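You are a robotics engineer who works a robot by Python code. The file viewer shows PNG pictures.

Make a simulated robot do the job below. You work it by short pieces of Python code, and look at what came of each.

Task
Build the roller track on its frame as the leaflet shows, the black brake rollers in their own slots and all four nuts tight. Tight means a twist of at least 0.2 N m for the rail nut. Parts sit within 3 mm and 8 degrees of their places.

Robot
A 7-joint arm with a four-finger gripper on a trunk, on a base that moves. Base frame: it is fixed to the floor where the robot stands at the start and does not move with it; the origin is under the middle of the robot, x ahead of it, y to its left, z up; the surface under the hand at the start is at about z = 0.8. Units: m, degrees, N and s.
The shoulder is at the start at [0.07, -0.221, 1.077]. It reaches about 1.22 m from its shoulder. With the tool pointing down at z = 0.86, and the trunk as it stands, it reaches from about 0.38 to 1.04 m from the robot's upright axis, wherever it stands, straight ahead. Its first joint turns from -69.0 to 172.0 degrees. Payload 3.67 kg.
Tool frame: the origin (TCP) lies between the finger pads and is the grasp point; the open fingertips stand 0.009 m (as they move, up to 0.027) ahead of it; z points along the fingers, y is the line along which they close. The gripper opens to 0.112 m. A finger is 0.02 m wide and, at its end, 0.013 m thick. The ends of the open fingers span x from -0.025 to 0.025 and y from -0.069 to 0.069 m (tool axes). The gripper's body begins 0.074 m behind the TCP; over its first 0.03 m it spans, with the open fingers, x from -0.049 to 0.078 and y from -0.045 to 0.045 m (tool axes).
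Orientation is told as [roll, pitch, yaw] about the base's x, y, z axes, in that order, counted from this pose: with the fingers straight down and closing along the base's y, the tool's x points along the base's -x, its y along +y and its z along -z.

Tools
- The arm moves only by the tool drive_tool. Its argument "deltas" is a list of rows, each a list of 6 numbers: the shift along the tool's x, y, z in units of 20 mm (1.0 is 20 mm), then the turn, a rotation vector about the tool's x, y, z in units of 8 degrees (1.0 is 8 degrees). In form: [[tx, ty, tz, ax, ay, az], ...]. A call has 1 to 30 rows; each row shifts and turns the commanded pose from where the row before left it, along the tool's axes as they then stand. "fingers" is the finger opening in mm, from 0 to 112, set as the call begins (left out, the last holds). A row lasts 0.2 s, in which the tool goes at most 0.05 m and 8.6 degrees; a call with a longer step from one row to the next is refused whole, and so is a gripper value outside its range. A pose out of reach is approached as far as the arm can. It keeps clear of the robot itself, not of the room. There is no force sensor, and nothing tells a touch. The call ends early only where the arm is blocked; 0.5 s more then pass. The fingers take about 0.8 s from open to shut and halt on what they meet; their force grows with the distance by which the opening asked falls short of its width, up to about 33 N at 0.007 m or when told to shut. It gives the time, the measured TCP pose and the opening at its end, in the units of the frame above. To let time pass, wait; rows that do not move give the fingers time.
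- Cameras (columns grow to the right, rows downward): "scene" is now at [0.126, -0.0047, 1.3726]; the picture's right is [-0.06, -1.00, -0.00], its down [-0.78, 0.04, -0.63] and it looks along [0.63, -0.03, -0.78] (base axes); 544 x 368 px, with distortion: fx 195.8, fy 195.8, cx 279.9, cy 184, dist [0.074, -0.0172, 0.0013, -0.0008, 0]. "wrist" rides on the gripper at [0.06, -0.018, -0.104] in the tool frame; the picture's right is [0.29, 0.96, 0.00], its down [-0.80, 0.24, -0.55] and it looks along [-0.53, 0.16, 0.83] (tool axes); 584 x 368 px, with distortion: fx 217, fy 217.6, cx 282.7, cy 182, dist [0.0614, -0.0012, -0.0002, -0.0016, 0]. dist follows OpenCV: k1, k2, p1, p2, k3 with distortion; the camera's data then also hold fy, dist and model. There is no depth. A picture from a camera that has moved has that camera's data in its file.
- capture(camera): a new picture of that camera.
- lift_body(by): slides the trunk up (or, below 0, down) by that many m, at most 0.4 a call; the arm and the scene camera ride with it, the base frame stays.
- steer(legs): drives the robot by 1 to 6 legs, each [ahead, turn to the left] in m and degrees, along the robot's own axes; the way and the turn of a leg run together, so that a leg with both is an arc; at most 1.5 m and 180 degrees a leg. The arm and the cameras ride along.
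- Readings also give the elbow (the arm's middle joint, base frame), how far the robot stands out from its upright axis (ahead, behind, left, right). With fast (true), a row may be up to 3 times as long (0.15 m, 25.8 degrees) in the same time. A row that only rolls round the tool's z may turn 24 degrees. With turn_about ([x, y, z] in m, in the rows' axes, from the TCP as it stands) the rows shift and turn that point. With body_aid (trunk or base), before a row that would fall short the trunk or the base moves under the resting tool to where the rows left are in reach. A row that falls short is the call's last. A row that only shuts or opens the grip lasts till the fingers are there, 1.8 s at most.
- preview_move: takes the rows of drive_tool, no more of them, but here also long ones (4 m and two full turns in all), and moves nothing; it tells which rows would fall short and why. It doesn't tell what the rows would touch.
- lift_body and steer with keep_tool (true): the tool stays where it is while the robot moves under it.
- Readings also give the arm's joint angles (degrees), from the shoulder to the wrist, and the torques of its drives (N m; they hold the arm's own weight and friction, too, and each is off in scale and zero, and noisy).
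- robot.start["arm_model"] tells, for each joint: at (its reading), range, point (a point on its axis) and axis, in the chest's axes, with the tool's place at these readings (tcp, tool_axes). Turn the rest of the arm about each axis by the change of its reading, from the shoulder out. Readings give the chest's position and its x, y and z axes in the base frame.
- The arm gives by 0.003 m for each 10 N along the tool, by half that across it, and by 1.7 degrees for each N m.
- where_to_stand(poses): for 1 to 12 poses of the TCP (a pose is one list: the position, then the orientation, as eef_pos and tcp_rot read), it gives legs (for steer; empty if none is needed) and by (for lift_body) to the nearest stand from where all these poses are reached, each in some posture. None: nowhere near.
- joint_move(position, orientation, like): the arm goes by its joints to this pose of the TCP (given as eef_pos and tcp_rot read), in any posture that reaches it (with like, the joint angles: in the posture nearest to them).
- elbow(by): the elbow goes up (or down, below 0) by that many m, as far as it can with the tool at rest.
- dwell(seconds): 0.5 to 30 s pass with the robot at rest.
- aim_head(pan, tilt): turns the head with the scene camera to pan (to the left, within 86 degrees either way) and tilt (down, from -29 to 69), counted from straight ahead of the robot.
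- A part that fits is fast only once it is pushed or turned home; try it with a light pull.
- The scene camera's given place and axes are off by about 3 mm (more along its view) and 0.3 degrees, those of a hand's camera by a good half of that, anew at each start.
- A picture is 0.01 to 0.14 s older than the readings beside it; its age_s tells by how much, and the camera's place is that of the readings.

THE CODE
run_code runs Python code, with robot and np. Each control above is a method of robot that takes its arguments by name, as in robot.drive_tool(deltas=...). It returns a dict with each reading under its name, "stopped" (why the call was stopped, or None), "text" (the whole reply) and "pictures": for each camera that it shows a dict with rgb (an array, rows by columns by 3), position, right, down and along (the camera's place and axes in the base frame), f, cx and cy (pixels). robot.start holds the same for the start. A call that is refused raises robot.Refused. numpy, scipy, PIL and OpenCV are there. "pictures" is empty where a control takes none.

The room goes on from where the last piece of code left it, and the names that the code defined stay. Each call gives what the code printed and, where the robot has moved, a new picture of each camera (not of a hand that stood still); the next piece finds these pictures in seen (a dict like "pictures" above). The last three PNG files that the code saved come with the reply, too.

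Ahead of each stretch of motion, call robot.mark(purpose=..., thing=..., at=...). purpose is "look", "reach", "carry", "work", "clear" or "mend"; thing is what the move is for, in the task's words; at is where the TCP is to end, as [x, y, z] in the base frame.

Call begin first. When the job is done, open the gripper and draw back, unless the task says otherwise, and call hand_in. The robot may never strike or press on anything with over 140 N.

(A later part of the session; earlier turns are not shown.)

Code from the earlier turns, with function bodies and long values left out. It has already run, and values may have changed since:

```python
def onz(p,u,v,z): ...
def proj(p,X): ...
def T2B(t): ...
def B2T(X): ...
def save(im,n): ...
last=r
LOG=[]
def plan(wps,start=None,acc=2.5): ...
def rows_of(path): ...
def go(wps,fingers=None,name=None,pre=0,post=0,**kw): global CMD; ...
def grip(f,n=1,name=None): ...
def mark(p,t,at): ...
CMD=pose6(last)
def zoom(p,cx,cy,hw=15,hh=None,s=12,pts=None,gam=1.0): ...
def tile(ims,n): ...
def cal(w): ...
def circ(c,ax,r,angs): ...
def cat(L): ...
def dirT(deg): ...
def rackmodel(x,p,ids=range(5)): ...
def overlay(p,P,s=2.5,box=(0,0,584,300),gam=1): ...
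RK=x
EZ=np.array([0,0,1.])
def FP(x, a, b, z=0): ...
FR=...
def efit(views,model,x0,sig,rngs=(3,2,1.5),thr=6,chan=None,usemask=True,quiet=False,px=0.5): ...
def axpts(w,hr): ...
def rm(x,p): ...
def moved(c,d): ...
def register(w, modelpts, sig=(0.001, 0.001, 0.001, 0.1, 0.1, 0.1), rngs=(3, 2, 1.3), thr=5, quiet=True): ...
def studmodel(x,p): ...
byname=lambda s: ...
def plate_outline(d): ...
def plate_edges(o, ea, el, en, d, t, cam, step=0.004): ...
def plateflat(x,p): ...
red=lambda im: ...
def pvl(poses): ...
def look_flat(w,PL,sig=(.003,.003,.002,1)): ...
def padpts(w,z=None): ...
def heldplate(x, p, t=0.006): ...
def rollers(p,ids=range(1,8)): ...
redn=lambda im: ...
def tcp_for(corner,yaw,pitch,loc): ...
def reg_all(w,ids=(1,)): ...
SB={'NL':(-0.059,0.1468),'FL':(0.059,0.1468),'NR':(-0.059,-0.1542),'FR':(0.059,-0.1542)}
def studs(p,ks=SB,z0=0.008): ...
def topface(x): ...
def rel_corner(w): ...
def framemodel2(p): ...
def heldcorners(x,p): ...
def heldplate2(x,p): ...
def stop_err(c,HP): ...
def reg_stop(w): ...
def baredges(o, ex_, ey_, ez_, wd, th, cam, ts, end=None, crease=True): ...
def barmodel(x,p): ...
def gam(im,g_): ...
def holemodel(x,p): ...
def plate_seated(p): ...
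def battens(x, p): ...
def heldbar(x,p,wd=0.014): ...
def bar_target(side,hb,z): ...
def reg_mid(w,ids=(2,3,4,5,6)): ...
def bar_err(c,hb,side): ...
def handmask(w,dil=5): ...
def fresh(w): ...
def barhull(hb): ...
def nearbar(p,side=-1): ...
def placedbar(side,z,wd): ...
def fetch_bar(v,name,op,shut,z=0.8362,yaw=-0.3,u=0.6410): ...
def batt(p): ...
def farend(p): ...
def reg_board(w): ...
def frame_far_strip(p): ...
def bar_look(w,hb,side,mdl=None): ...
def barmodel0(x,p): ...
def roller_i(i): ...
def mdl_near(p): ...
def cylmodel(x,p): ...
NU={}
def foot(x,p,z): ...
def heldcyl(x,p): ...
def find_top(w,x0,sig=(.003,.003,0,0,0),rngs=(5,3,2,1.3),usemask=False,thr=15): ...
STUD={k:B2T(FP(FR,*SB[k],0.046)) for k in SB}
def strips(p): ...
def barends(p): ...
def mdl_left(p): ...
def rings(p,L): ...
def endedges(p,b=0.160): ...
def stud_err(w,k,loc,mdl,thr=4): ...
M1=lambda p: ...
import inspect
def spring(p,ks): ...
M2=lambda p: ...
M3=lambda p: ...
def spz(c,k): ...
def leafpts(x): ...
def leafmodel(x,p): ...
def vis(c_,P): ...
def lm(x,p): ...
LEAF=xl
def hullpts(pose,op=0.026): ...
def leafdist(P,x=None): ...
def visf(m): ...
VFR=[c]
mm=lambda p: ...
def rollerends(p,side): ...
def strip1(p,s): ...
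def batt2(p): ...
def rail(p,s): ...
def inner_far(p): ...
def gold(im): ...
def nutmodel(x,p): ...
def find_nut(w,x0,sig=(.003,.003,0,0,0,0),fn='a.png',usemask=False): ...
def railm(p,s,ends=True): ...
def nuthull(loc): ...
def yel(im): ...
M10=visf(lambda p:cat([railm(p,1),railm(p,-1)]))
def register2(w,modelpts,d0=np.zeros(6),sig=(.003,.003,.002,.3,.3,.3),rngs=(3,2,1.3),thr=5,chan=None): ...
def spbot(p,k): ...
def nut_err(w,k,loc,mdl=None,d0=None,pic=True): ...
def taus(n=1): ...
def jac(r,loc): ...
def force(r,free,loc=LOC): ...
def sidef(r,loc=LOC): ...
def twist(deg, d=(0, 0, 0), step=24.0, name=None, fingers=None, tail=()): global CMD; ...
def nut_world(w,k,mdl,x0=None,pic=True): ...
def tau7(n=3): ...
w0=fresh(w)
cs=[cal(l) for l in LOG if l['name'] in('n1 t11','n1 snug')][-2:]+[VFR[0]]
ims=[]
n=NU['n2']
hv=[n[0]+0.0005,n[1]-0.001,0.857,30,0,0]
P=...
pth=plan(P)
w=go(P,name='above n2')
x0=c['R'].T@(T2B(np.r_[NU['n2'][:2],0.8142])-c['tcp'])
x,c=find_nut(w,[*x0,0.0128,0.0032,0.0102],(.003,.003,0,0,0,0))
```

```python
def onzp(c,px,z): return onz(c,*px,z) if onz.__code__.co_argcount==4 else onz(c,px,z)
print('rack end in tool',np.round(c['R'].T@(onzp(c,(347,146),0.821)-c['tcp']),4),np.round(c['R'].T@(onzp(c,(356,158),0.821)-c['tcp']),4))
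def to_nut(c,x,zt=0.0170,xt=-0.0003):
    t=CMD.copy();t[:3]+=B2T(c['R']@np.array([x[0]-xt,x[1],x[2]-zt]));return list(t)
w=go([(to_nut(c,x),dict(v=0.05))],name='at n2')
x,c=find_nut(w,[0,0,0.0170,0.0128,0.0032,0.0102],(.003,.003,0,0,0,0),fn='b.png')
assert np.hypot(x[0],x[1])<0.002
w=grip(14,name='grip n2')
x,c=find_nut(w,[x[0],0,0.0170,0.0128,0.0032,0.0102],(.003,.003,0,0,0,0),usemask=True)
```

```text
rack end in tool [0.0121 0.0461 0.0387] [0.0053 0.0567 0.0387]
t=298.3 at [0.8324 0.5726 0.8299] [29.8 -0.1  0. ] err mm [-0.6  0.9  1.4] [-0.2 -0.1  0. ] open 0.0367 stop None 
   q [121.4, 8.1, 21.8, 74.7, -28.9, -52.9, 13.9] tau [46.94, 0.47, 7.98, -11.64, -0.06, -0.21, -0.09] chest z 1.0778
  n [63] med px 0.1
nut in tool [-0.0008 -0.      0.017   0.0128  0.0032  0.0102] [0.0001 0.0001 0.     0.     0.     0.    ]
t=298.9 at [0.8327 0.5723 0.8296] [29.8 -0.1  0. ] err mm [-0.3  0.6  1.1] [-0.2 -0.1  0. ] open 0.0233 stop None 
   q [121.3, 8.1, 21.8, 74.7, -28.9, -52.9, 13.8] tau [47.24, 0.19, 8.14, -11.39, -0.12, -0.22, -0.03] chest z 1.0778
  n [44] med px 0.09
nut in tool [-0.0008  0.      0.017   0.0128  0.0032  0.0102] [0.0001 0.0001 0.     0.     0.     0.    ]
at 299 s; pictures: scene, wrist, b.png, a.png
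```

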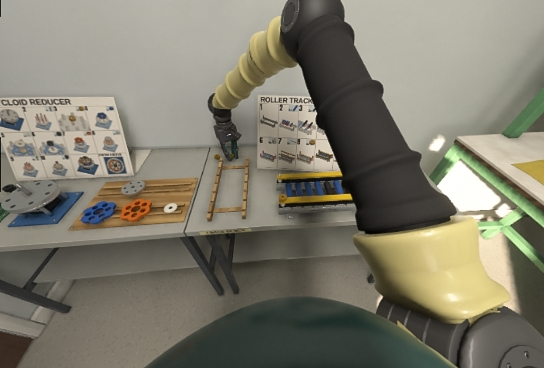

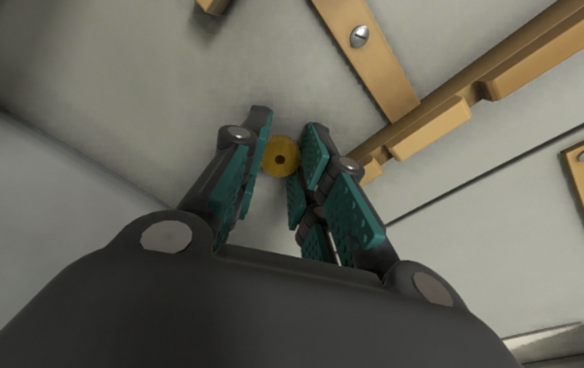

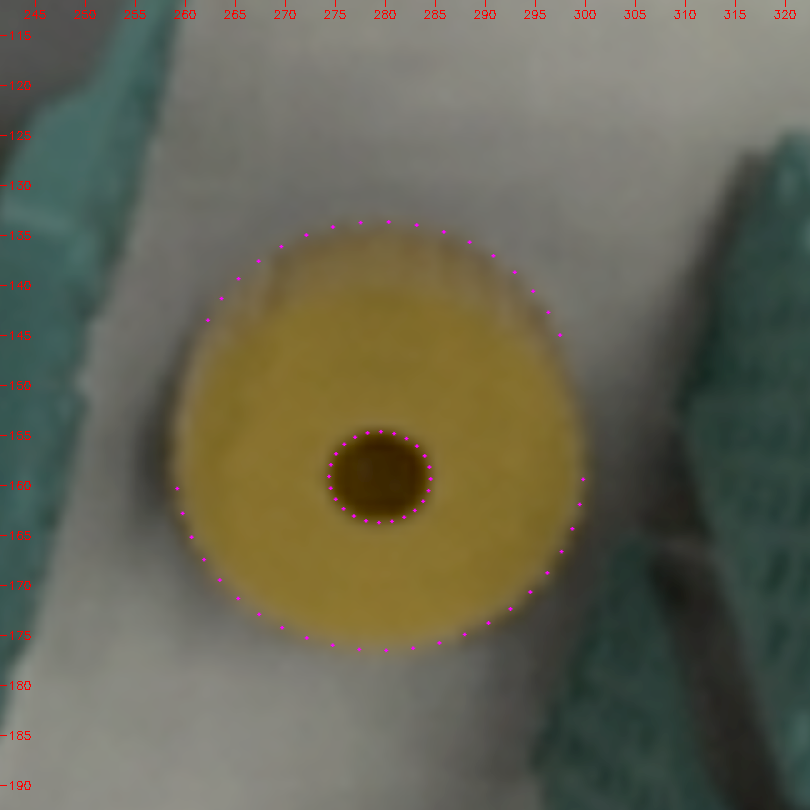

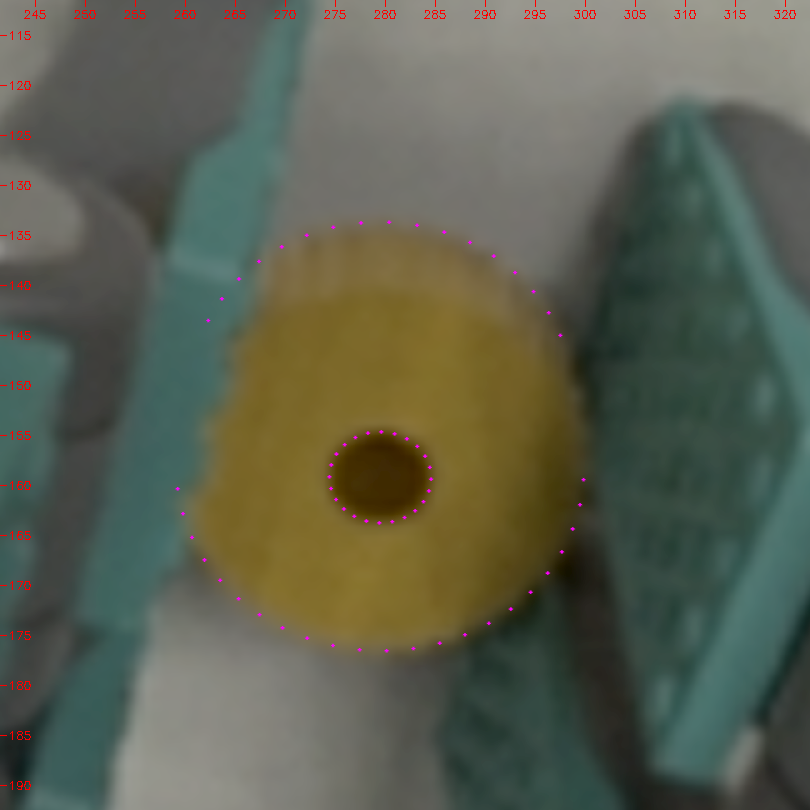

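```python
LOC=[-0.0007,0.0,0.0332]
hv=[0.6098,0.3590,0.9170,210,0,0]
P=[([CMD[0],CMD[1],0.86],dict(v=0.1,b=0.006)),([CMD[0]-0.03,CMD[1],0.925,55],dict(b=0.04)),([0.66,0.50,0.934,140],dict(b=0.08)),([hv[0],hv[1],0.932,hv[3]],dict(v=0.2,b=0.008)),(hv,dict(v=0.04))]
pth=plan(P);print(np.round(pth[::3,:4],3));dd=[leafdist(hullpts(p_)).min() for p_ in pth];print(np.round(min(dd),3),len(pth));assert min(dd)>0.03
rows=rows_of(pth);assert len(rows)<=30
t_=robot.preview_move(deltas=rows)['text'];assert 'every row' in t_,t_
mark("carry","second brass nut",(hv[0],hv[1],0.906))
w=go(P,name='hover n2')
x,c=find_nut(w,[-0.0008,0,0.0170,0.0128,0.0032,0.0102],(.003,.003,0,0,0,0),usemask=True)
M12=visf(lambda p:cat([railm(p,1),railm(p,-1),rollers(p,(1,2,3,4,5))]))
e,c=nut_err(w,'FL',LOC,M12)
```

```text
[[  0.833   0.572   0.828  30.   ]
 [  0.825   0.572   0.877  36.679]
 [  0.794   0.567   0.925  60.267]
 [  0.754   0.547   0.928  83.854]
 [  0.715   0.527   0.931 107.442]
 [  0.676   0.507   0.933 131.03 ]
 [  0.65    0.471   0.934 154.617]
 [  0.633   0.423   0.933 178.205]
 [  0.616   0.376   0.932 201.793]
 [  0.61    0.359   0.917 210.   ]]
0.047 28
t=304.7 at [0.6098 0.359  0.9194] [-149.8   -0.2    0. ] err mm [-0.  -0.   2.4] [ 0.2 -0.2  0. ] open 0.0233 stop None 
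   q [136.5, 49.8, 40.2, 120.7, -69.8, -67.6, -135.9] tau [31.0, -14.63, 16.86, -7.15, -0.1, -0.15, 0.01] chest z 1.0762
  n [42] med px 0.16
nut in tool [-0.0008  0.      0.017   0.0128  0.0032  0.0102] [0.0001 0.0001 0.     0.     0.     0.    ]
  n [9] med px 0.24
  n [24] med px 0.32
nut bottom - stud tip mm [ 1.9 -0.4  3.8] lean [0.23 0.27] true-cmd [3.1 1.  3.4] d [ 1.7 -0.6  0.9] [-0.15  0.12  0.05]
at 305 s; pictures: scene, wrist, b.png, a.png
```

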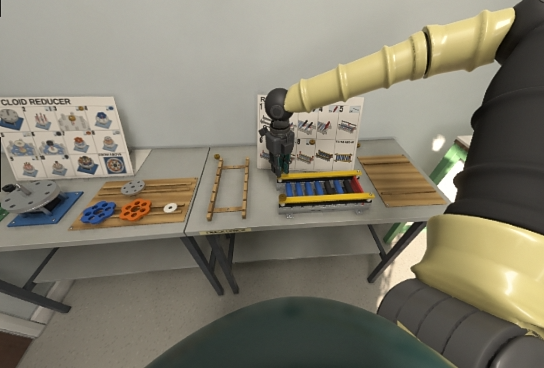

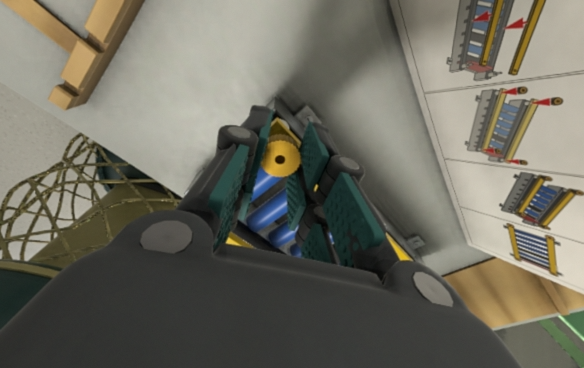

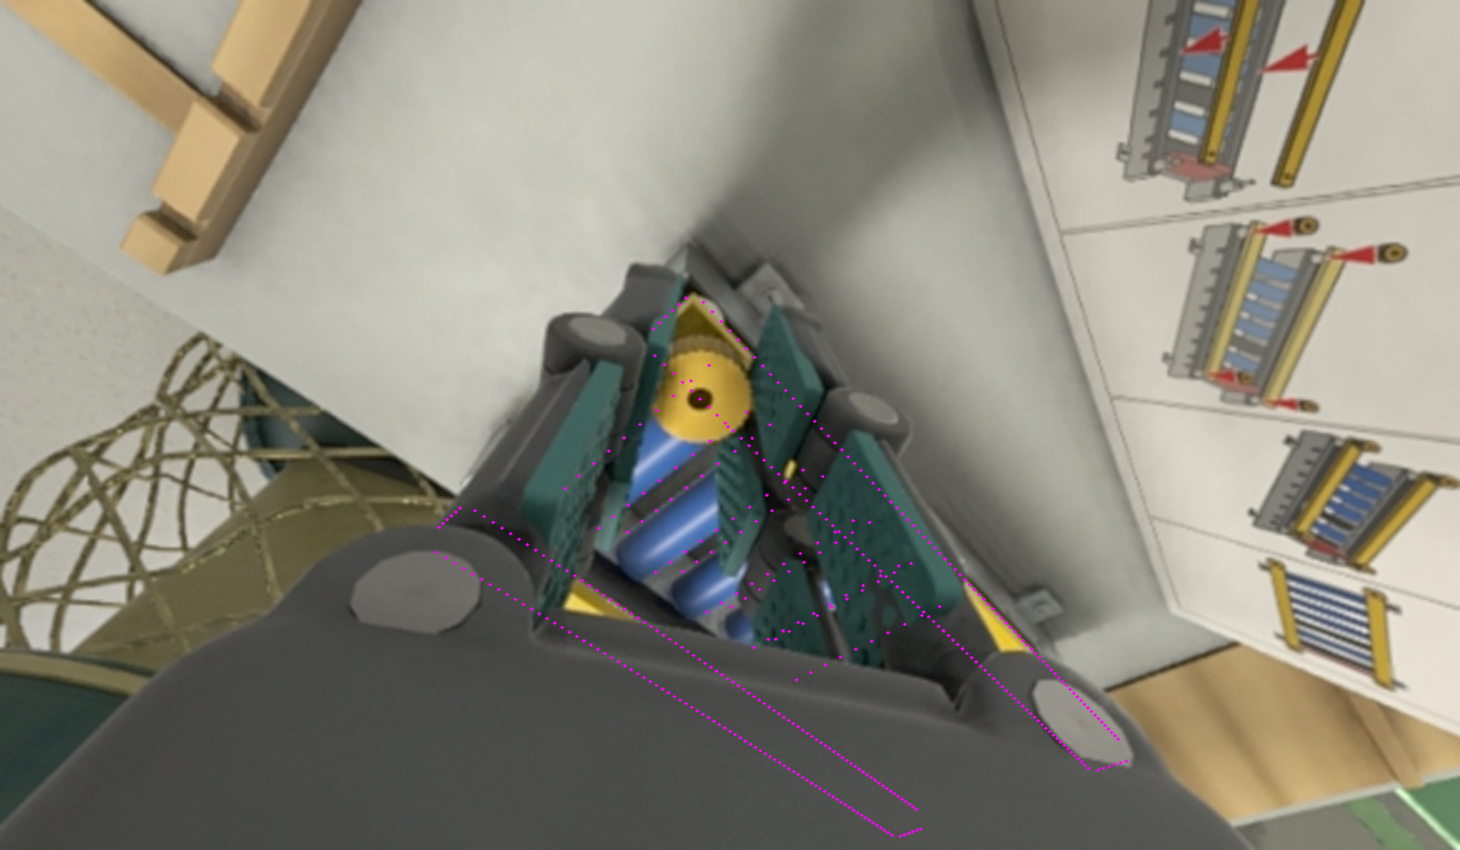

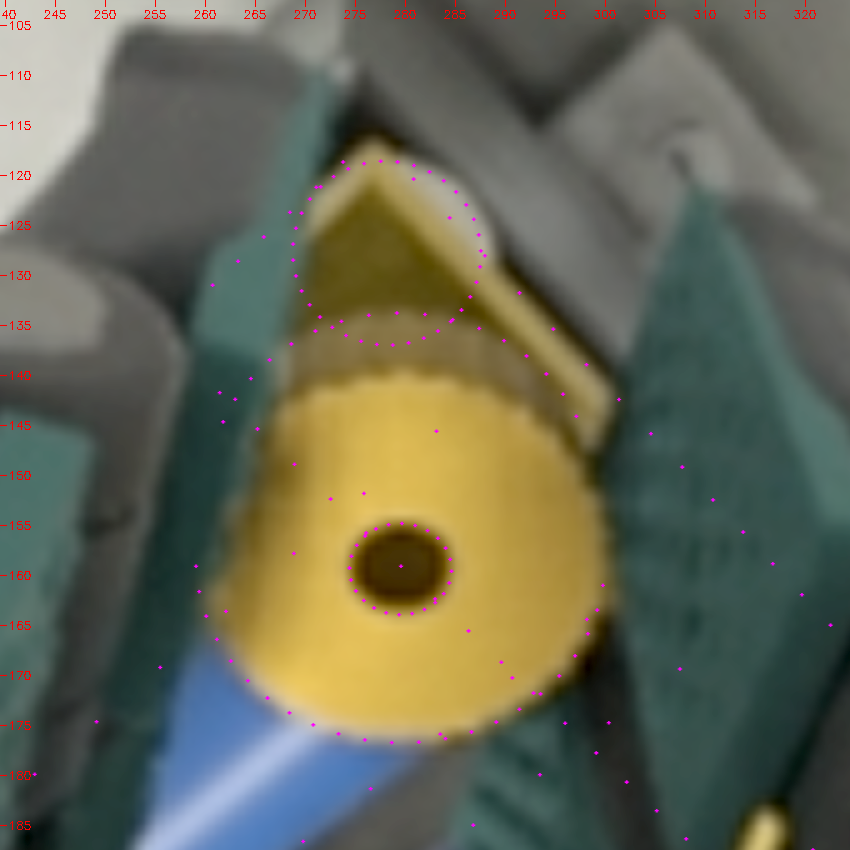

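```python
def local(p,k):
    a,b=SB[k];sb=np.sign(b)
    o=FP(FR,a+0.0002,b,0.034)
    R_=baredges(o,dirT(90+FR[3]),dirT(180+FR[3]),EZ,0.020,0.008,p['position'],sb*np.r_[np.linspace(0.011,0.006,5),np.linspace(-0.006,-0.03,18)],end=[(sb*0.012,sb)],crease=False)
    P,T_=circ(FP(FR,a,b,0.008),EZ,0.008,np.arange(0,360,8));d=p['position']-FP(FR,a,b,0.008);d[2]=0;d/=np.linalg.norm(d);kk=(P-FP(FR,a,b,0.008))@d/0.008>0.3
    # keep only the part of the spacer's foot that shows beyond the rail
    Q=P+(p['position']-P)*((FP(FR,a,b,0.026)[2]-P[:,2])/(p['position'][2]-P[:,2]))[:,None];rel=Q-o
    kk&=(np.abs(rel@dirT(FR[3]))>0.0113)|(sb*(rel@dirT(90+FR[3]))>0.0133)
    return cat([R_,(P[kk],T_[kk])])
def Mk(k,leaf=True,ids=(1,2,3,4,5)): return visf(lambda p:cat([railm(p,1),railm(p,-1),rollers(p,ids),local(p,k)]+([leafmodel(LEAF,p)] if leaf else [])))
def nut_err(w,k,loc,mdl=None,d0=None,pic=True,sig=(.003,.003,.001,.2,.2,.2)):
    mdl=mdl or Mk(k)
    v=fresh(w);v['held']=nuthull(loc)
    if d0 is None:
        c1,d0,sd=register2(v,M10,sig=(.003,.001,.001,.2,.2,.2),rngs=(14,6,3),thr=10,chan=yel)
    c,d,sd=register2(v,mdl,d0=np.r_[d0[:2],0,0,0,0],sig=sig,rngs=(4,2,1.3))
    e=B2T(c['tcp']+c['R']@np.array(loc))-STUD[k];ax=B2T(c['R']@[0,0,-1.])
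    print('nut bottom - stud tip mm',np.round(e*1000,1),'lean',np.round(np.degrees(ax[:2]),2),'true-cmd',np.round((B2T(c['tcp'])-CMD[:3])*1000,1),'d',np.round(d[:3]*1000,1),np.round(d[3:],2))
    if pic:
        save(overlay(c,mdl(c)[0],2.5,(0,0,584,340),gam=0.8),'b.png')
        save(zoom(c,282,145,42,42,10,proj(c,np.vstack([mdl(c)[0],nutmodel(np.array([loc[0],loc[1],loc[2]-0.0162,0.0128,0.0032,0.0102]),c)[0]])),gam=0.7),'a.png')
    return e,c
e,c=nut_err(w,'FL',LOC,Mk('FL',False),pic=False)
e,c=nut_err(w,'FL',LOC)
```

```text
n [8] med px 0.15
  n [33] med px 0.31
nut bottom - stud tip mm [ 1.7 -0.6  3.6] lean [0.27 0.17] true-cmd [3.  0.8 3.1] d [ 1.6 -0.9  0.6] [-0.05  0.13  0.05]
  n [9] med px 0.22
  n [87] med px 0.11
nut bottom - stud tip mm [ 1.9 -0.7  3.7] lean [ 0.42 -0.19] true-cmd [3.2 0.5 3.2] d [ 1.8 -1.1  0.8] [0.34 0.17 0.09]
at 305 s; pictures: b.png, a.png
```

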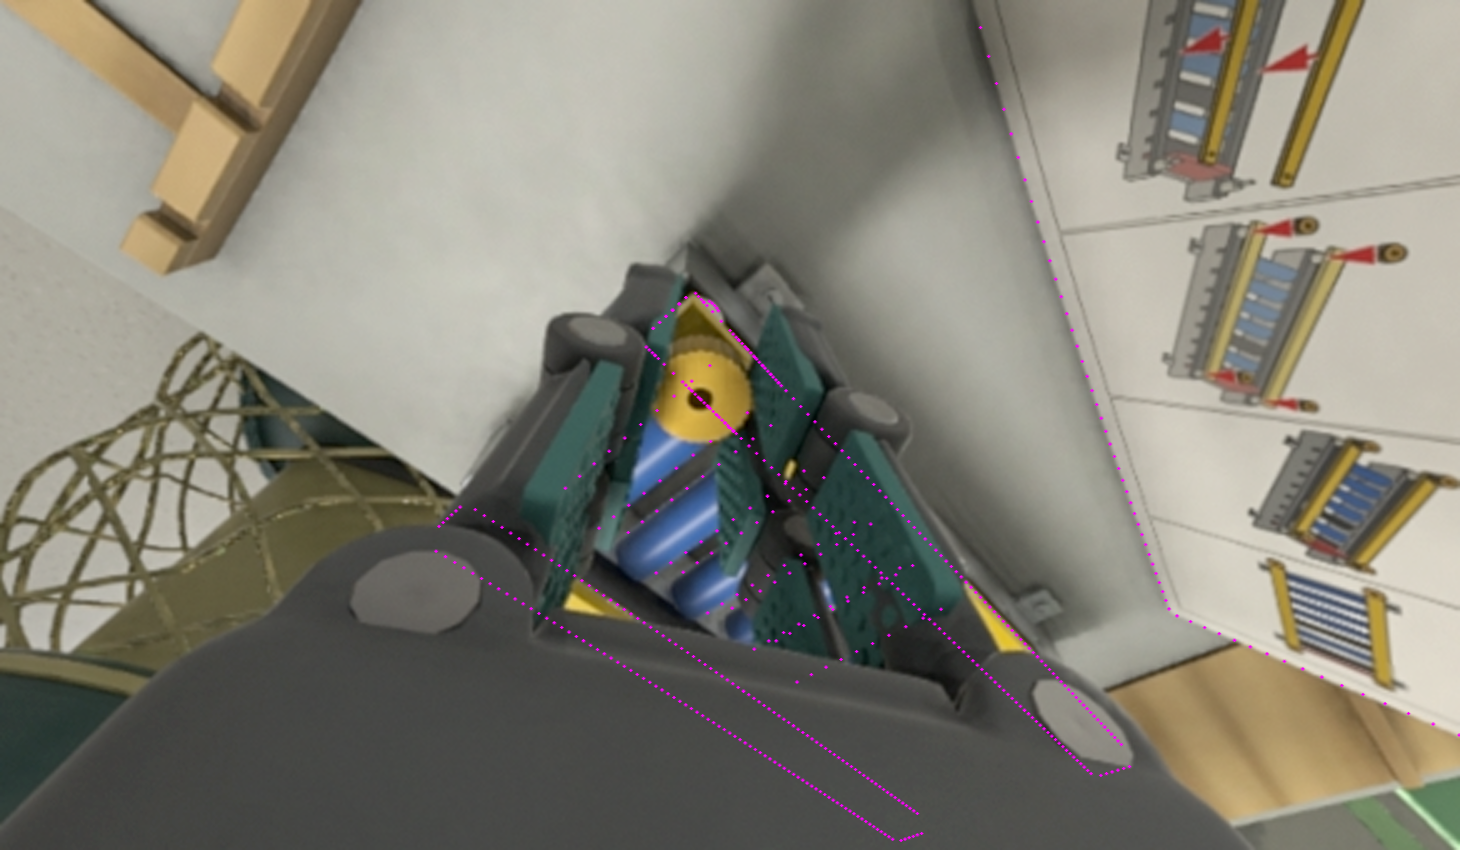

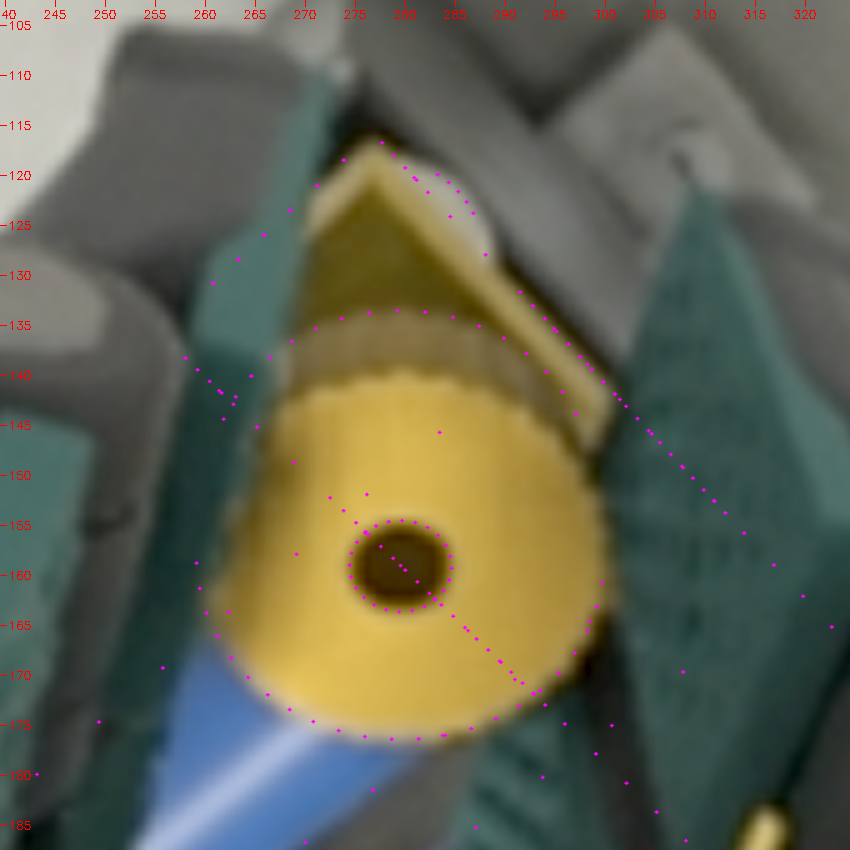

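```python
w=go([([CMD[0]-0.0013,CMD[1]+0.0002,0.9148],dict(v=0.02))],name='hover n2b')
e,c=nut_err(w,'FL',LOC,pic=False)
```

```text
t=305.2 at [0.6103 0.3596 0.9174] [-149.8   -0.2    0. ] err mm [1.8 0.4 2.6] [ 0.2 -0.2  0. ] open 0.0233 stop None 
   q [136.4, 49.7, 40.1, 120.9, -70.1, -67.3, -135.6] tau [31.13, -14.96, 16.64, -6.69, -0.03, -0.19, -0.09] chest z 1.0762
  n [10] med px 0.31
  n [90] med px 0.09
nut bottom - stud tip mm [0.4 0.1 1.2] lean [ 0.48 -0.16] true-cmd [3.1 1.1 2.9] d [ 0.9 -1.   0.7] [0.37 0.23 0.11]
at 305 s; pictures: scene, wrist
```

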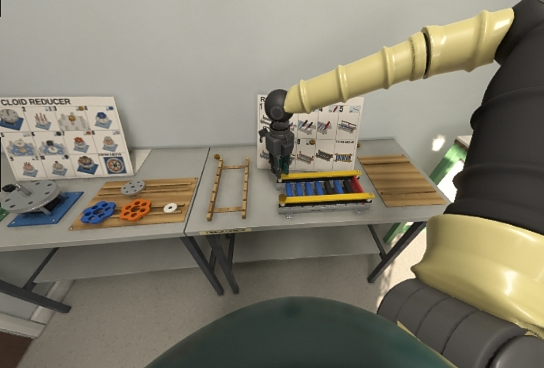

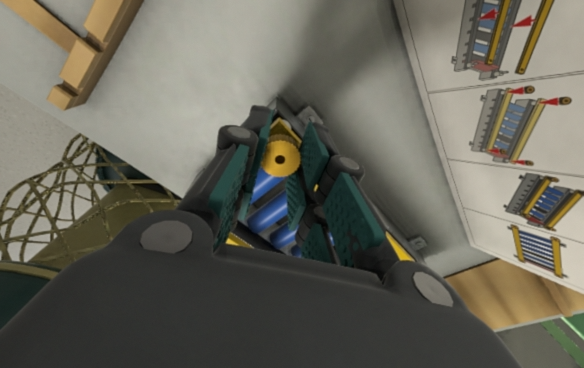

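```python
w=go([([CMD[0],CMD[1]-0.0002,0.9098],dict(v=0.015))],name='n2 on')
e,c=nut_err(w,'FL',LOC,pic=False)
assert e[2]<-0.0025
w=go([([CMD[0],CMD[1],0.9036],dict(v=0.02))],name='n2 on2')
e,c=nut_err(w,'FL',LOC,pic=False);print('side',np.round(sidef(last),1))
for a in (312,336,360,384): print(a,robot.preview_move(deltas=[[0,0,0,0,0,3.]]*(a//24))['text'][:200])
```

```text
t=306.2 at [0.6081 0.36   0.9117] [-149.9    0.3   -0.3] err mm [-0.4  1.   1.9] [ 0.1  0.3 -0.3] open 0.0233 stop None 
   q [136.2, 50.0, 39.8, 121.3, -70.7, -66.4, -135.3] tau [30.87, -16.35, 17.03, -5.9, 0.33, -0.52, -0.12] chest z 1.0761
  n [5] med px 0.26
  n [83] med px 0.07
nut bottom - stud tip mm [ 0.1  0.  -4.1] lean [ 0.17 -0.61] true-cmd [2.6 0.9 2.7] d [ 1.7 -1.8  0.6] [0.26 0.18 0.12]
t=307.2 at [0.6093 0.3596 0.9084] [-149.9    0.5   -0.2] err mm [0.8 0.6 4.8] [ 0.1  0.5 -0.2] open 0.0233 stop None 
   q [136.0, 49.9, 39.5, 121.3, -71.1, -66.0, -135.1] tau [27.9, -14.78, 14.52, -4.79, 0.52, -0.17, -0.09] chest z 1.0762
  n [3] med px 0.05
  n [79] med px 0.11
nut bottom - stud tip mm [ 0.4 -0.1 -7.5] lean [-0.16 -0.73] true-cmd [2.7 0.8 5.4] d [ 0.8 -1.2  0.9] [0.34 0.06 0.14]
side [-2.3  0.9]
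312 every row is in reach
336 every row is in reach
360 every row is in reach
384 every row is in reach
at 307 s; pictures: scene, wrist
```

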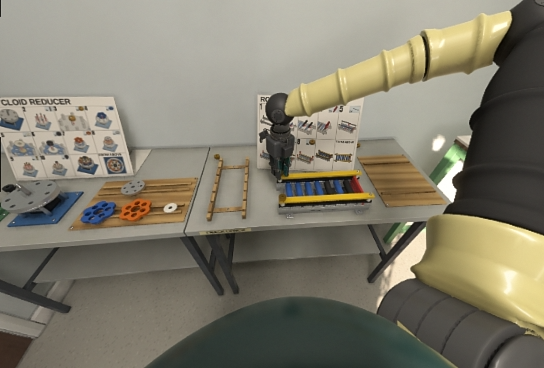

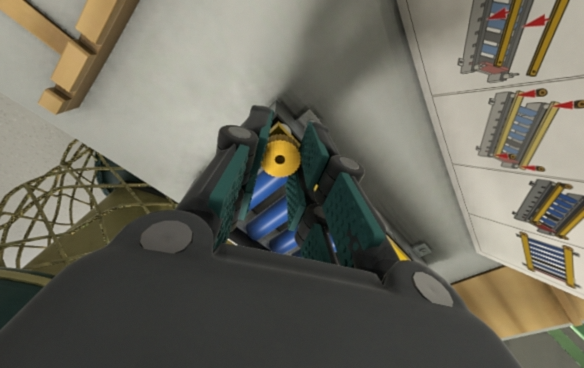

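```python
mark("work","second brass nut",(CMD[0],CMD[1],0.903))
w=twist(384,(0.0005,-0.0003,0.0003),name='n2 t1');TOT=384
print('side',np.round(sidef(last),1),last["joints allow a turn about the tool's z of"])
for a in (384,408,432): print(a,robot.preview_move(deltas=[[0,0,0,0,0,-3.]]*(a//24))['text'][:200])
print(robot.preview_move(deltas=[[0,0,0,0,0,3.]])['text'][:200])
```

```text
t=311.0 at [0.6098 0.3592 0.9059] [185.6   0.4  -0.4] err mm [0.8 0.5 2. ] [-0.4  0.4 -0.4] open 0.0228 stop None 
   q [150.7, -10.6, -12.0, 121.4, 28.2, -34.0, 165.1] tau [28.75, 2.87, -4.42, -8.0, -0.36, -1.05, -0.25] chest z 1.0767
side [-3.4 -1.5] [10.0, -360.0]
384 every row is in reach
408 every row is in reach
432 would fall short: row 18 (row 18: joint 7 at its end (1 is at the shoulder); short by 0.0 m and 7.0 degrees; another posture of the arm reaches the last pose; with body_aid the robot looks for a place
would fall short: row 1 (row 1: the arm would meet the robot's body; short by 0.0 m and 12.0 degrees; another posture of the arm reaches the last pose; with body_aid the robot looks for a place from w
at 311 s; pictures: scene, wrist
```

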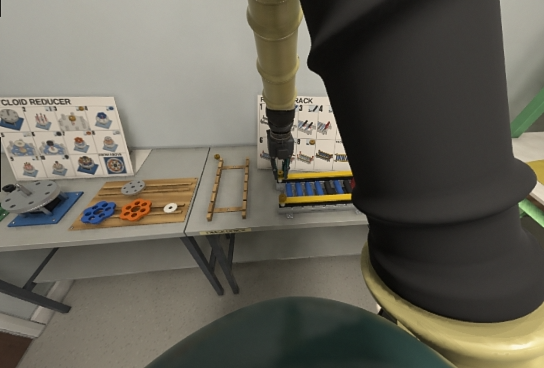

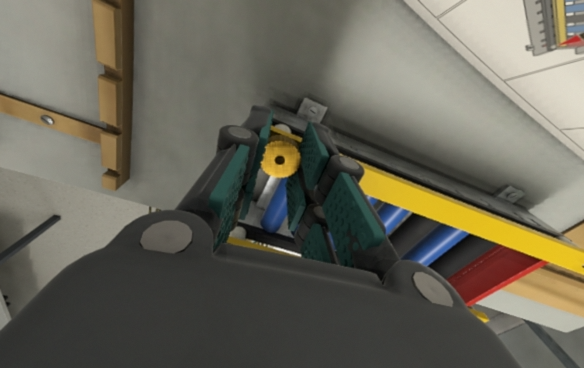

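```python
def nut_world(w,k,mdl=None,x0=None,pic=True):
    v=fresh(w);v['held']=nuthull(LOC);mdl=mdl or Mk(k)
    c1,d0,sd=register2(v,M10,sig=(.003,.001,.001,.2,.2,.2),rngs=(14,6,3),thr=10,chan=yel);c,d,sd=register2(v,mdl,d0=np.r_[d0[:2],0,0,0,0],sig=(.003,.003,.001,.2,.2,.2),rngs=(4,2,1.3));c['held']=None
    def m(x,p):
        top=T2B(STUD[k]+[x[0],x[1],x[2]]);return nutmodel(np.r_[p['R'].T@(top-p['tcp']),0.0128,0.0032,0.0102],p)
    x,sd=efit([c],m,[0,0,0.007] if x0 is None else x0,[.0004,.0004,.003],rngs=(3,2,1.3),thr=3,usemask=True)
    print('nut top - stud tip mm',np.round(x*1000,2),np.round(sd*1000,2),'in tool',np.round(c['R'].T@(T2B(STUD[k]+x)-c['tcp'])*1000,1),'true-cmd',np.round((B2T(c['tcp'])-CMD[:3])*1000,1))
    if pic: save(zoom(c,282,145,42,42,10,proj(c,np.vstack([mdl(c)[0],m(x,c)[0]])),gam=0.7),'a.png')
    return x,c
w=twist(-404,fingers=36,name='n2 back1')
x,c=nut_world(w,'FL')
print(robot.preview_move(deltas=[[0,0,0,0,0,404/17/8]]*17)['text'][:200])
```

```text
t=315.4 at [0.6096 0.3588 0.9054] [-130.2    0.     0. ] err mm [0.6 0.1 1.5] [-0.2  0.   0. ] open 0.0356 stop None 
   q [134.1, 51.0, 41.9, 121.2, -72.2, -68.0, -154.3] tau [30.85, -15.27, 16.91, -6.23, 0.02, -0.18, -0.08] chest z 1.0757
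  n [14] med px 0.25
  n [77] med px 0.17
Traceback (most recent call last):
  File "code170", line 6, in nut_world
    x,sd=efit([c],m,[0,0,0.007] if x0 is None else x0,[.0004,.0004,.003],rngs=(3,2,1.3),thr=3,usemask=True)
         ~~~~^^^^^^^^^^^^^^^^^^^^^^^^^^^^^^^^^^^^^^^^^^^^^^^^^^^^^^^^^^^^^^^^^^^^^^^^^^^^^^^^^^^^^^^^^^^^^^
  File "code24", line 16, in efit
    s=least_squares(lambda y:np.r_[rob(raw(y)/px,max(0.8,rng/1.5)),y],y);y=s.x;x=X(y)
  File "code24", line 16, in <lambda>
    s=least_squares(lambda y:np.r_[rob(raw(y)/px,max(0.8,rng/1.5)),y],y);y=s.x;x=X(y)
                                       ~~~^^^
  File "code24", line 15, in raw
    xx=X(y);return np.concatenate([(((proj(p,model(xx,p)[0])-e)*n).sum(1))[ok] for p,(e,n,ok) in zip(views,E_)])
                                      ~~~~~~~~~~~~~~~~~~~~~~^~
ValueError: operands could not be broadcast together with shapes (64,2) (65,2)
at 315 s; pictures: scene, wrist
```

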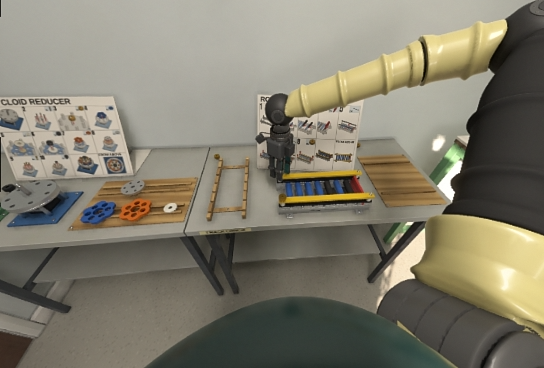

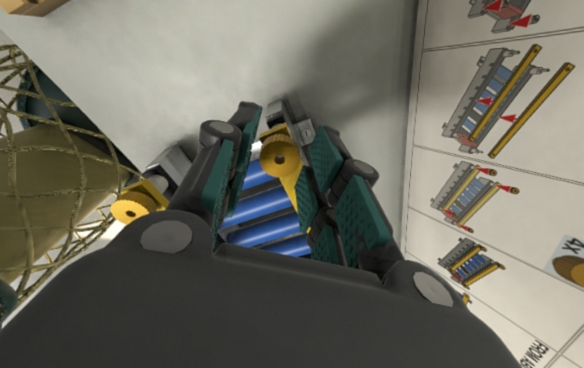

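```python
def nutmodel(x,p):
    c_=p['tcp']+p['R']@x[:3];ax=p['R']@[0,0,-1.]
    d=p['position']-c_;d=d-ax*(d@ax);d/=np.linalg.norm(d);e2=np.cross(ax,d)
    def arc(c0,r,an):
        an=np.radians(an);return c0+r*(np.outer(np.cos(an),d)+np.outer(np.sin(an),e2)),np.outer(-np.sin(an),d)+np.outer(np.cos(an),e2)
    return cat([arc(c_,x[3],np.arange(88,273,8)),arc(c_-ax*x[5],x[3],np.arange(-68,69,8)),arc(c_,x[4],np.arange(0,360,15))])
x,c=nut_world(w,'FL')
print(robot.preview_move(deltas=[[0,0,0,0,0,404/17/8]]*17)['text'][:200])
```

```text
n [14] med px 0.19
  n [78] med px 0.16
  n [64] med px 0.15
nut top - stud tip mm [ 0.94 -0.1   6.57] [0.11 0.21 0.44] in tool [-0.4 -0.3 16.1] true-cmd [2.8 1.3 2.1]
every row is in reach
at 315 s; pictures: scene, wrist, a.png
```

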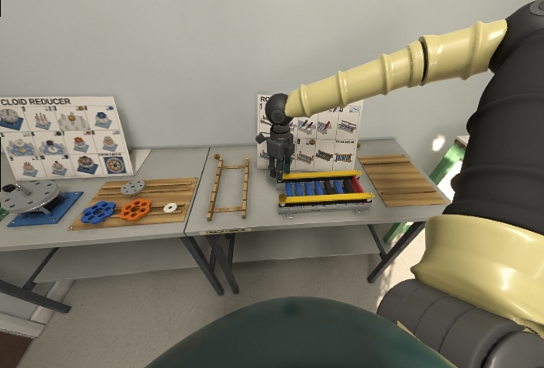

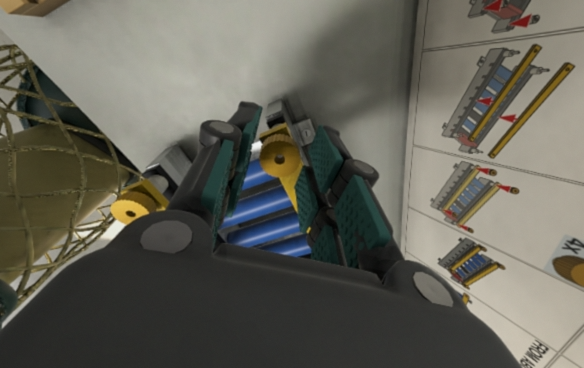

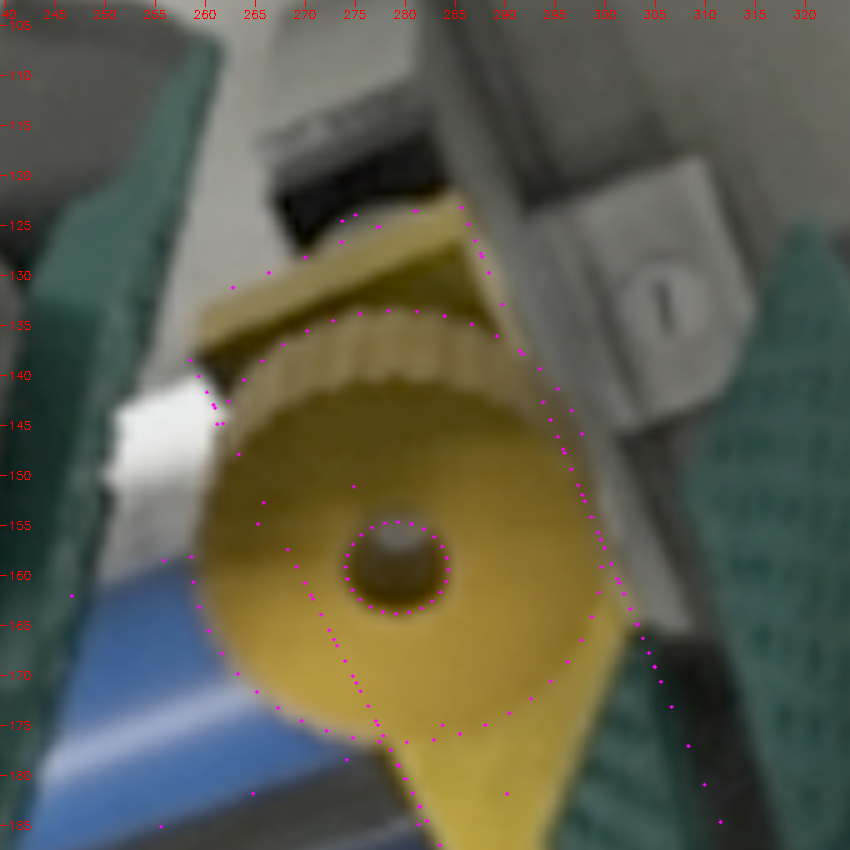

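```python
def tq(): return last['joint torques'][6]
w=twist(404,(0,0,-0.0007),fingers=17.5,name='n2 t2');TOT+=404
assert tq()<0.15
w=twist(-404,fingers=36,name='n2 back2')
x,c=nut_world(w,'FL',pic=False)
assert x[2]>0.0050
w=twist(404,(0,0,-0.0007),fingers=17.5,name='n2 t3');TOT+=404
print(TOT,'side',np.round(sidef(last),1))
if tq()<0.15:
    w=twist(-404,fingers=36,name='n2 back3')
    x,c=nut_world(w,'FL',x0=[0,0,0.005],pic=False)
save(tile([zoom(l,282,145,28,28,7,gam=0.8) for l in LOG if l['name'] and l['name'].startswith('n2 back')],4),'b.png')
```

```text
t=319.9 at [0.6093 0.3601 0.9035] [185.6   0.1  -0.3] err mm [0.3 1.4 0.3] [-0.4  0.1 -0.3] open 0.0235 stop None 
   q [150.7, -9.5, -11.2, 121.3, 25.9, -33.4, 167.2] tau [31.88, 1.42, -1.02, -9.85, 0.32, -0.81, -0.03] chest z 1.0759
t=324.2 at [0.6095 0.3599 0.9035] [-129.9    0.2   -0.3] err mm [0.5 1.2 0.3] [ 0.1  0.2 -0.3] open 0.0367 stop None 
   q [133.2, 51.5, 42.7, 121.2, -72.6, -68.1, -154.4] tau [30.8, -14.59, 17.1, -6.49, 0.02, -0.13, -0.05] chest z 1.0779
  n [13] med px 0.18
  n [79] med px 0.19
  n [60] med px 0.11
nut top - stud tip mm [ 0.82 -0.3   5.22] [0.12 0.2  0.45] in tool [-0.9 -0.2 15.6] true-cmd [2.9 1.4 0.9]
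t=328.7 at [0.61   0.3602 0.9044] [185.6   0.2  -0.4] err mm [1.  1.5 1.9] [-0.4  0.2 -0.4] open 0.0226 stop None 
   q [150.7, -8.6, -10.7, 121.3, 24.7, -33.0, 168.2] tau [31.6, 1.74, -3.84, -8.81, -0.35, -0.7, -0.01] chest z 1.0775
1192 side [-2.  -1.8]
t=333.1 at [0.6093 0.3584 0.9043] [-130.2   -0.1   -0.2] err mm [ 0.3 -0.3  1.8] [-0.2 -0.1 -0.2] open 0.0361 stop None 
   q [132.8, 51.7, 43.3, 121.3, -72.9, -68.8, -153.9] tau [29.98, -15.41, 16.92, -6.32, 0.05, -0.14, -0.09] chest z 1.0768
  n [13] med px 0.26
  n [79] med px 0.19
  n [62] med px 0.13
nut top - stud tip mm [ 0.88 -0.29  4.  ] [0.12 0.2  0.45] in tool [ 0.2  0.2 17.2] true-cmd [2.  0.9 2. ]
at 333 s; pictures: scene, wrist, b.png
```

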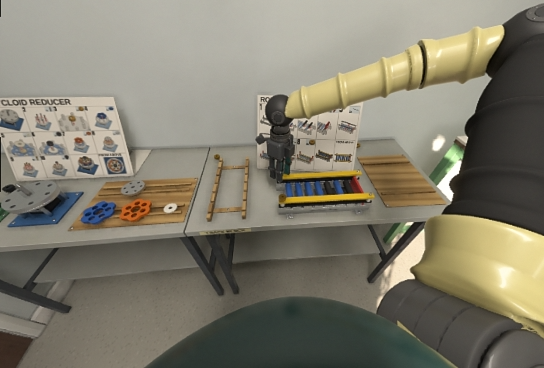

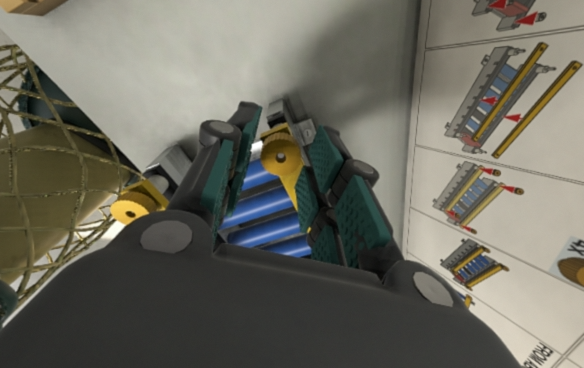

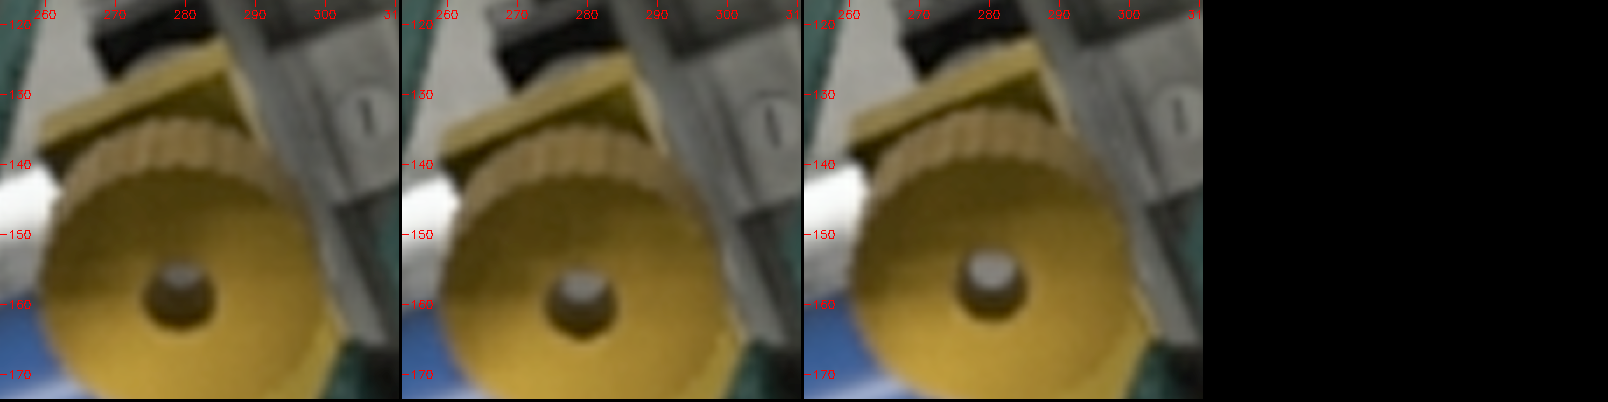

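```python
def run_home(first,maxdeg,step=60,dz=-0.0003,name='t'):
    w=twist(first,(0,0,dz),fingers=17.5,name=name);t=first
    while tq()<0.13 and t+step<=maxdeg:
        w=twist(step,name=name);t+=step
    return w,t
w,t=run_home(144,390,name='n2 t4');TOT+=t;print(TOT,t,'side',np.round(sidef(last),1))
```

```text
t=335.3 at [0.6095 0.3596 0.9032] [85.6 -0.5 -0.1] err mm [0.5 0.9 1. ] [-0.4 -0.5 -0.1] open 0.0232 stop None 
   q [143.7, 41.1, 26.8, 121.4, -63.6, -55.2, -15.4] tau [29.84, -14.81, 13.2, -6.44, 0.34, -0.95, -0.03] chest z 1.077
t=336.3 at [0.6099 0.3594 0.9029] [25.7 -0.3  0.2] err mm [0.9 0.7 0.7] [-0.3 -0.3  0.2] open 0.0232 stop None 
   q [148.4, 31.6, 17.4, 121.2, -53.4, -46.1, 36.9] tau [31.18, -12.7, 10.67, -7.95, 0.05, -0.97, -0.16] chest z 1.0765
t=337.3 at [0.6113 0.3584 0.9022] [-34.2   0.1   0.3] err mm [ 2.3 -0.3  0. ] [-0.2  0.1  0.3] open 0.023 stop None 
   q [151.4, 19.6, 8.0, 121.3, -36.4, -36.6, 82.7] tau [31.3, -8.85, 6.43, -8.76, -0.07, -0.98, -0.07] chest z 1.077
t=338.3 at [0.6111 0.3584 0.9021] [-93.8   0.2   0. ] err mm [ 2.1 -0.3 -0.1] [0.2 0.2 0. ] open 0.0239 stop None 
   q [152.2, 7.7, 0.1, 121.3, -13.0, -31.3, 121.6] tau [31.61, -4.32, 2.77, -8.82, 0.12, -0.76, 0.26] chest z 1.0774
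1516 324 side [-2.4  0.2]
at 338 s; pictures: scene, wrist
```

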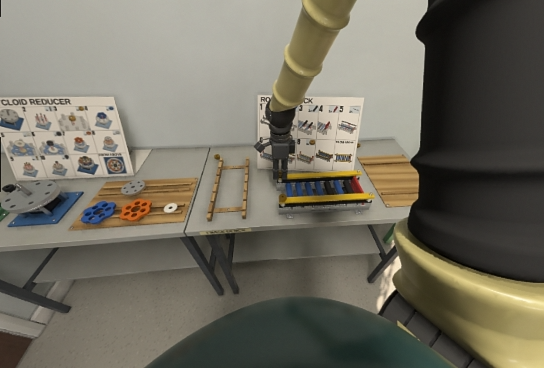

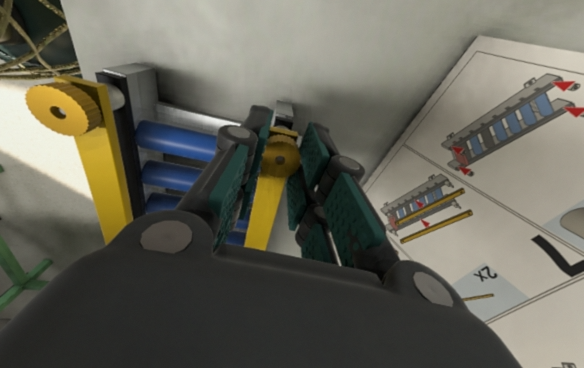

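```python
w=twist(20,fingers=14,step=5,name='n2 snug')
v=fresh(w);save(zoom(v,70,105,55,45,8,gam=0.8),'a.png')
```

```text
t=339.7 at [0.611  0.3585 0.9021] [-114.     0.2    0.2] err mm [ 2.  -0.2 -0.1] [0.  0.2 0.2] open 0.0239 stop None 
   q [152.2, 3.9, -2.3, 121.4, -4.4, -30.5, 134.1] tau [31.32, -0.89, 2.44, -8.99, 0.31, -0.74, 0.27] chest z 1.0761
at 340 s; pictures: scene, wrist, a.png
```

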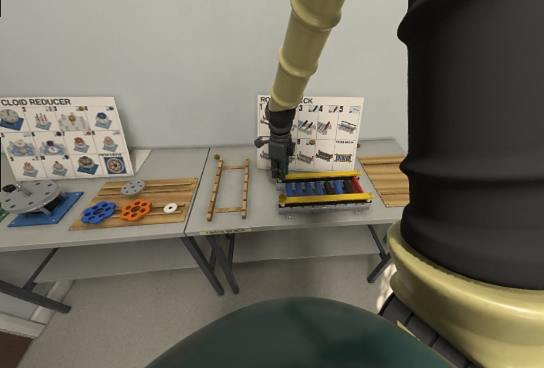

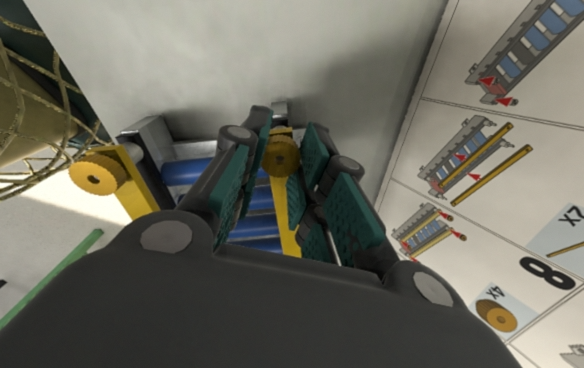

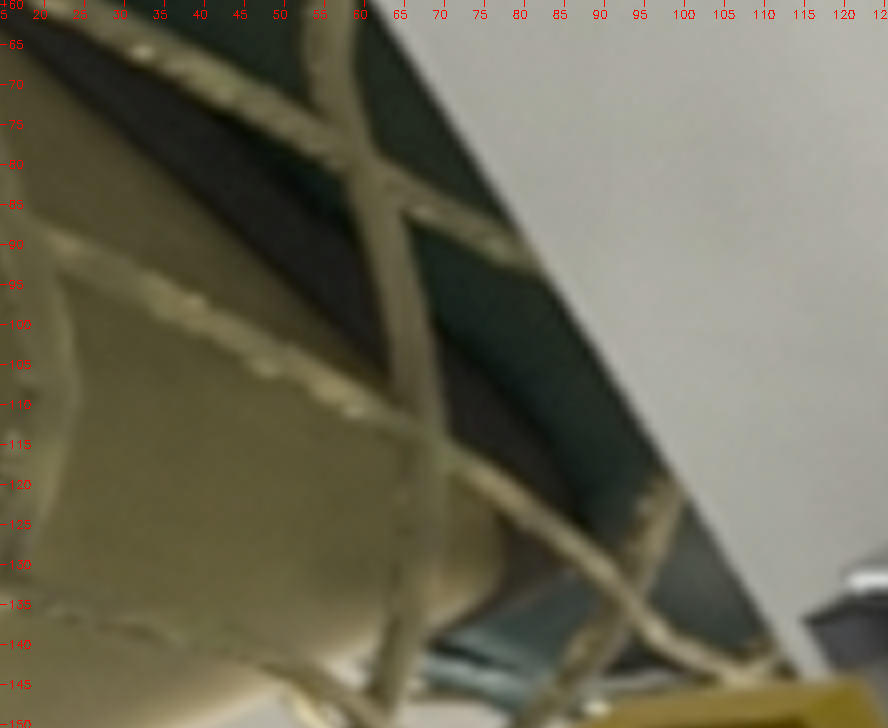

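```python
n=NU['n3'];hv=[n[0]-0.0003,n[1]-0.0022,0.859,38,0,0]
P=[([CMD[0],CMD[1],0.935],dict(v=0.15,b=0.012)),([0.70,0.55,0.932,-25,0,0],dict(b=0.06)),([hv[0],hv[1],0.90,38,0,0],dict(b=0.025)),(hv,dict(v=0.12))]
pth=plan(P);print(np.round(pth[::2,:4],3));dd=[leafdist(hullpts(p_)).min() for p_ in pth];print(np.round(min(dd),3),len(pth));assert min(dd)>0.03
t_=robot.preview_move(deltas=rows_of(pth))['text'];assert 'every row' in t_,t_
mark("clear","second brass nut",CMD)
w=grip(36,name='n2 open')
mark("reach","third brass nut",(hv[0],hv[1],0.830))
w=go(P,name='above n3')
c=cal(fresh(w));x0=c['R'].T@(T2B(np.r_[NU['n3'][:2],0.8142])-c['tcp']);print(x0)
x,c=find_nut(w,[*x0,0.0128,0.0032,0.0102],(.003,.003,0,0,0,0))
def fingerfoot(op,z): 
    return np.array([[sx*a,sy*b,z] for sx in(-1,1) for sy in(-1,1) for a in(0.005,0.015,0.025) for b in(op/2,op/2+0.0065,op/2+0.013)])
zr=(c['R'].T@(T2B([0.81,0.62,0.821])-c['tcp']))[2]
save(zoom(c,282,125,70,70,6,proj(c,c['tcp']+(fingerfoot(0.036,zr)+[x[0],x[1],0])@c['R'].T),gam=0.8),'b.png')
```

```text
[[   0.609    0.359    0.902 -114.   ]
 [   0.612    0.365    0.935 -111.075]
 [   0.628    0.399    0.934  -95.468]
 [   0.644    0.432    0.934  -79.836]
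 [   0.66     0.466    0.933  -64.204]
 [   0.676    0.499    0.933  -48.572]
 [   0.692    0.533    0.932  -32.94 ]
 [   0.717    0.56     0.928  -17.308]
 [   0.75     0.582    0.92    -1.676]
 [   0.783    0.604    0.912   13.956]
 [   0.816    0.625    0.904   29.588]
 [   0.834    0.637    0.87    38.   ]]
0.101 24
t=340.2 at [0.609  0.3596 0.9041] [-114.2    0.3    0.2] err mm [-0.   0.9  1.9] [-0.2  0.3  0.2] open 0.0361 stop None 
   q [152.3, 3.9, -2.3, 121.4, -4.3, -30.5, 134.2] tau [30.75, -2.34, 1.46, -9.71, -0.07, -0.26, -0.14] chest z 1.0761
t=345.4 at [0.834  0.6374 0.8616] [37.9  0.   0.1] err mm [0.  0.4 2.6] [-0.1  0.   0.1] open 0.0361 stop None 
   q [115.6, 11.1, 38.5, 67.8, -44.3, -63.6, 15.6] tau [48.8, 0.49, 12.29, -10.36, -0.06, -0.17, -0.02] chest z 1.0762
[-0.0018  0.0014  0.0481]
  n [64] med px 0.12
nut in tool [-0.0014  0.0014  0.0481  0.0128  0.0032  0.0102] [0.0001 0.0001 0.     0.     0.     0.    ]
at 345 s; pictures: scene, wrist, a.png, b.png
```

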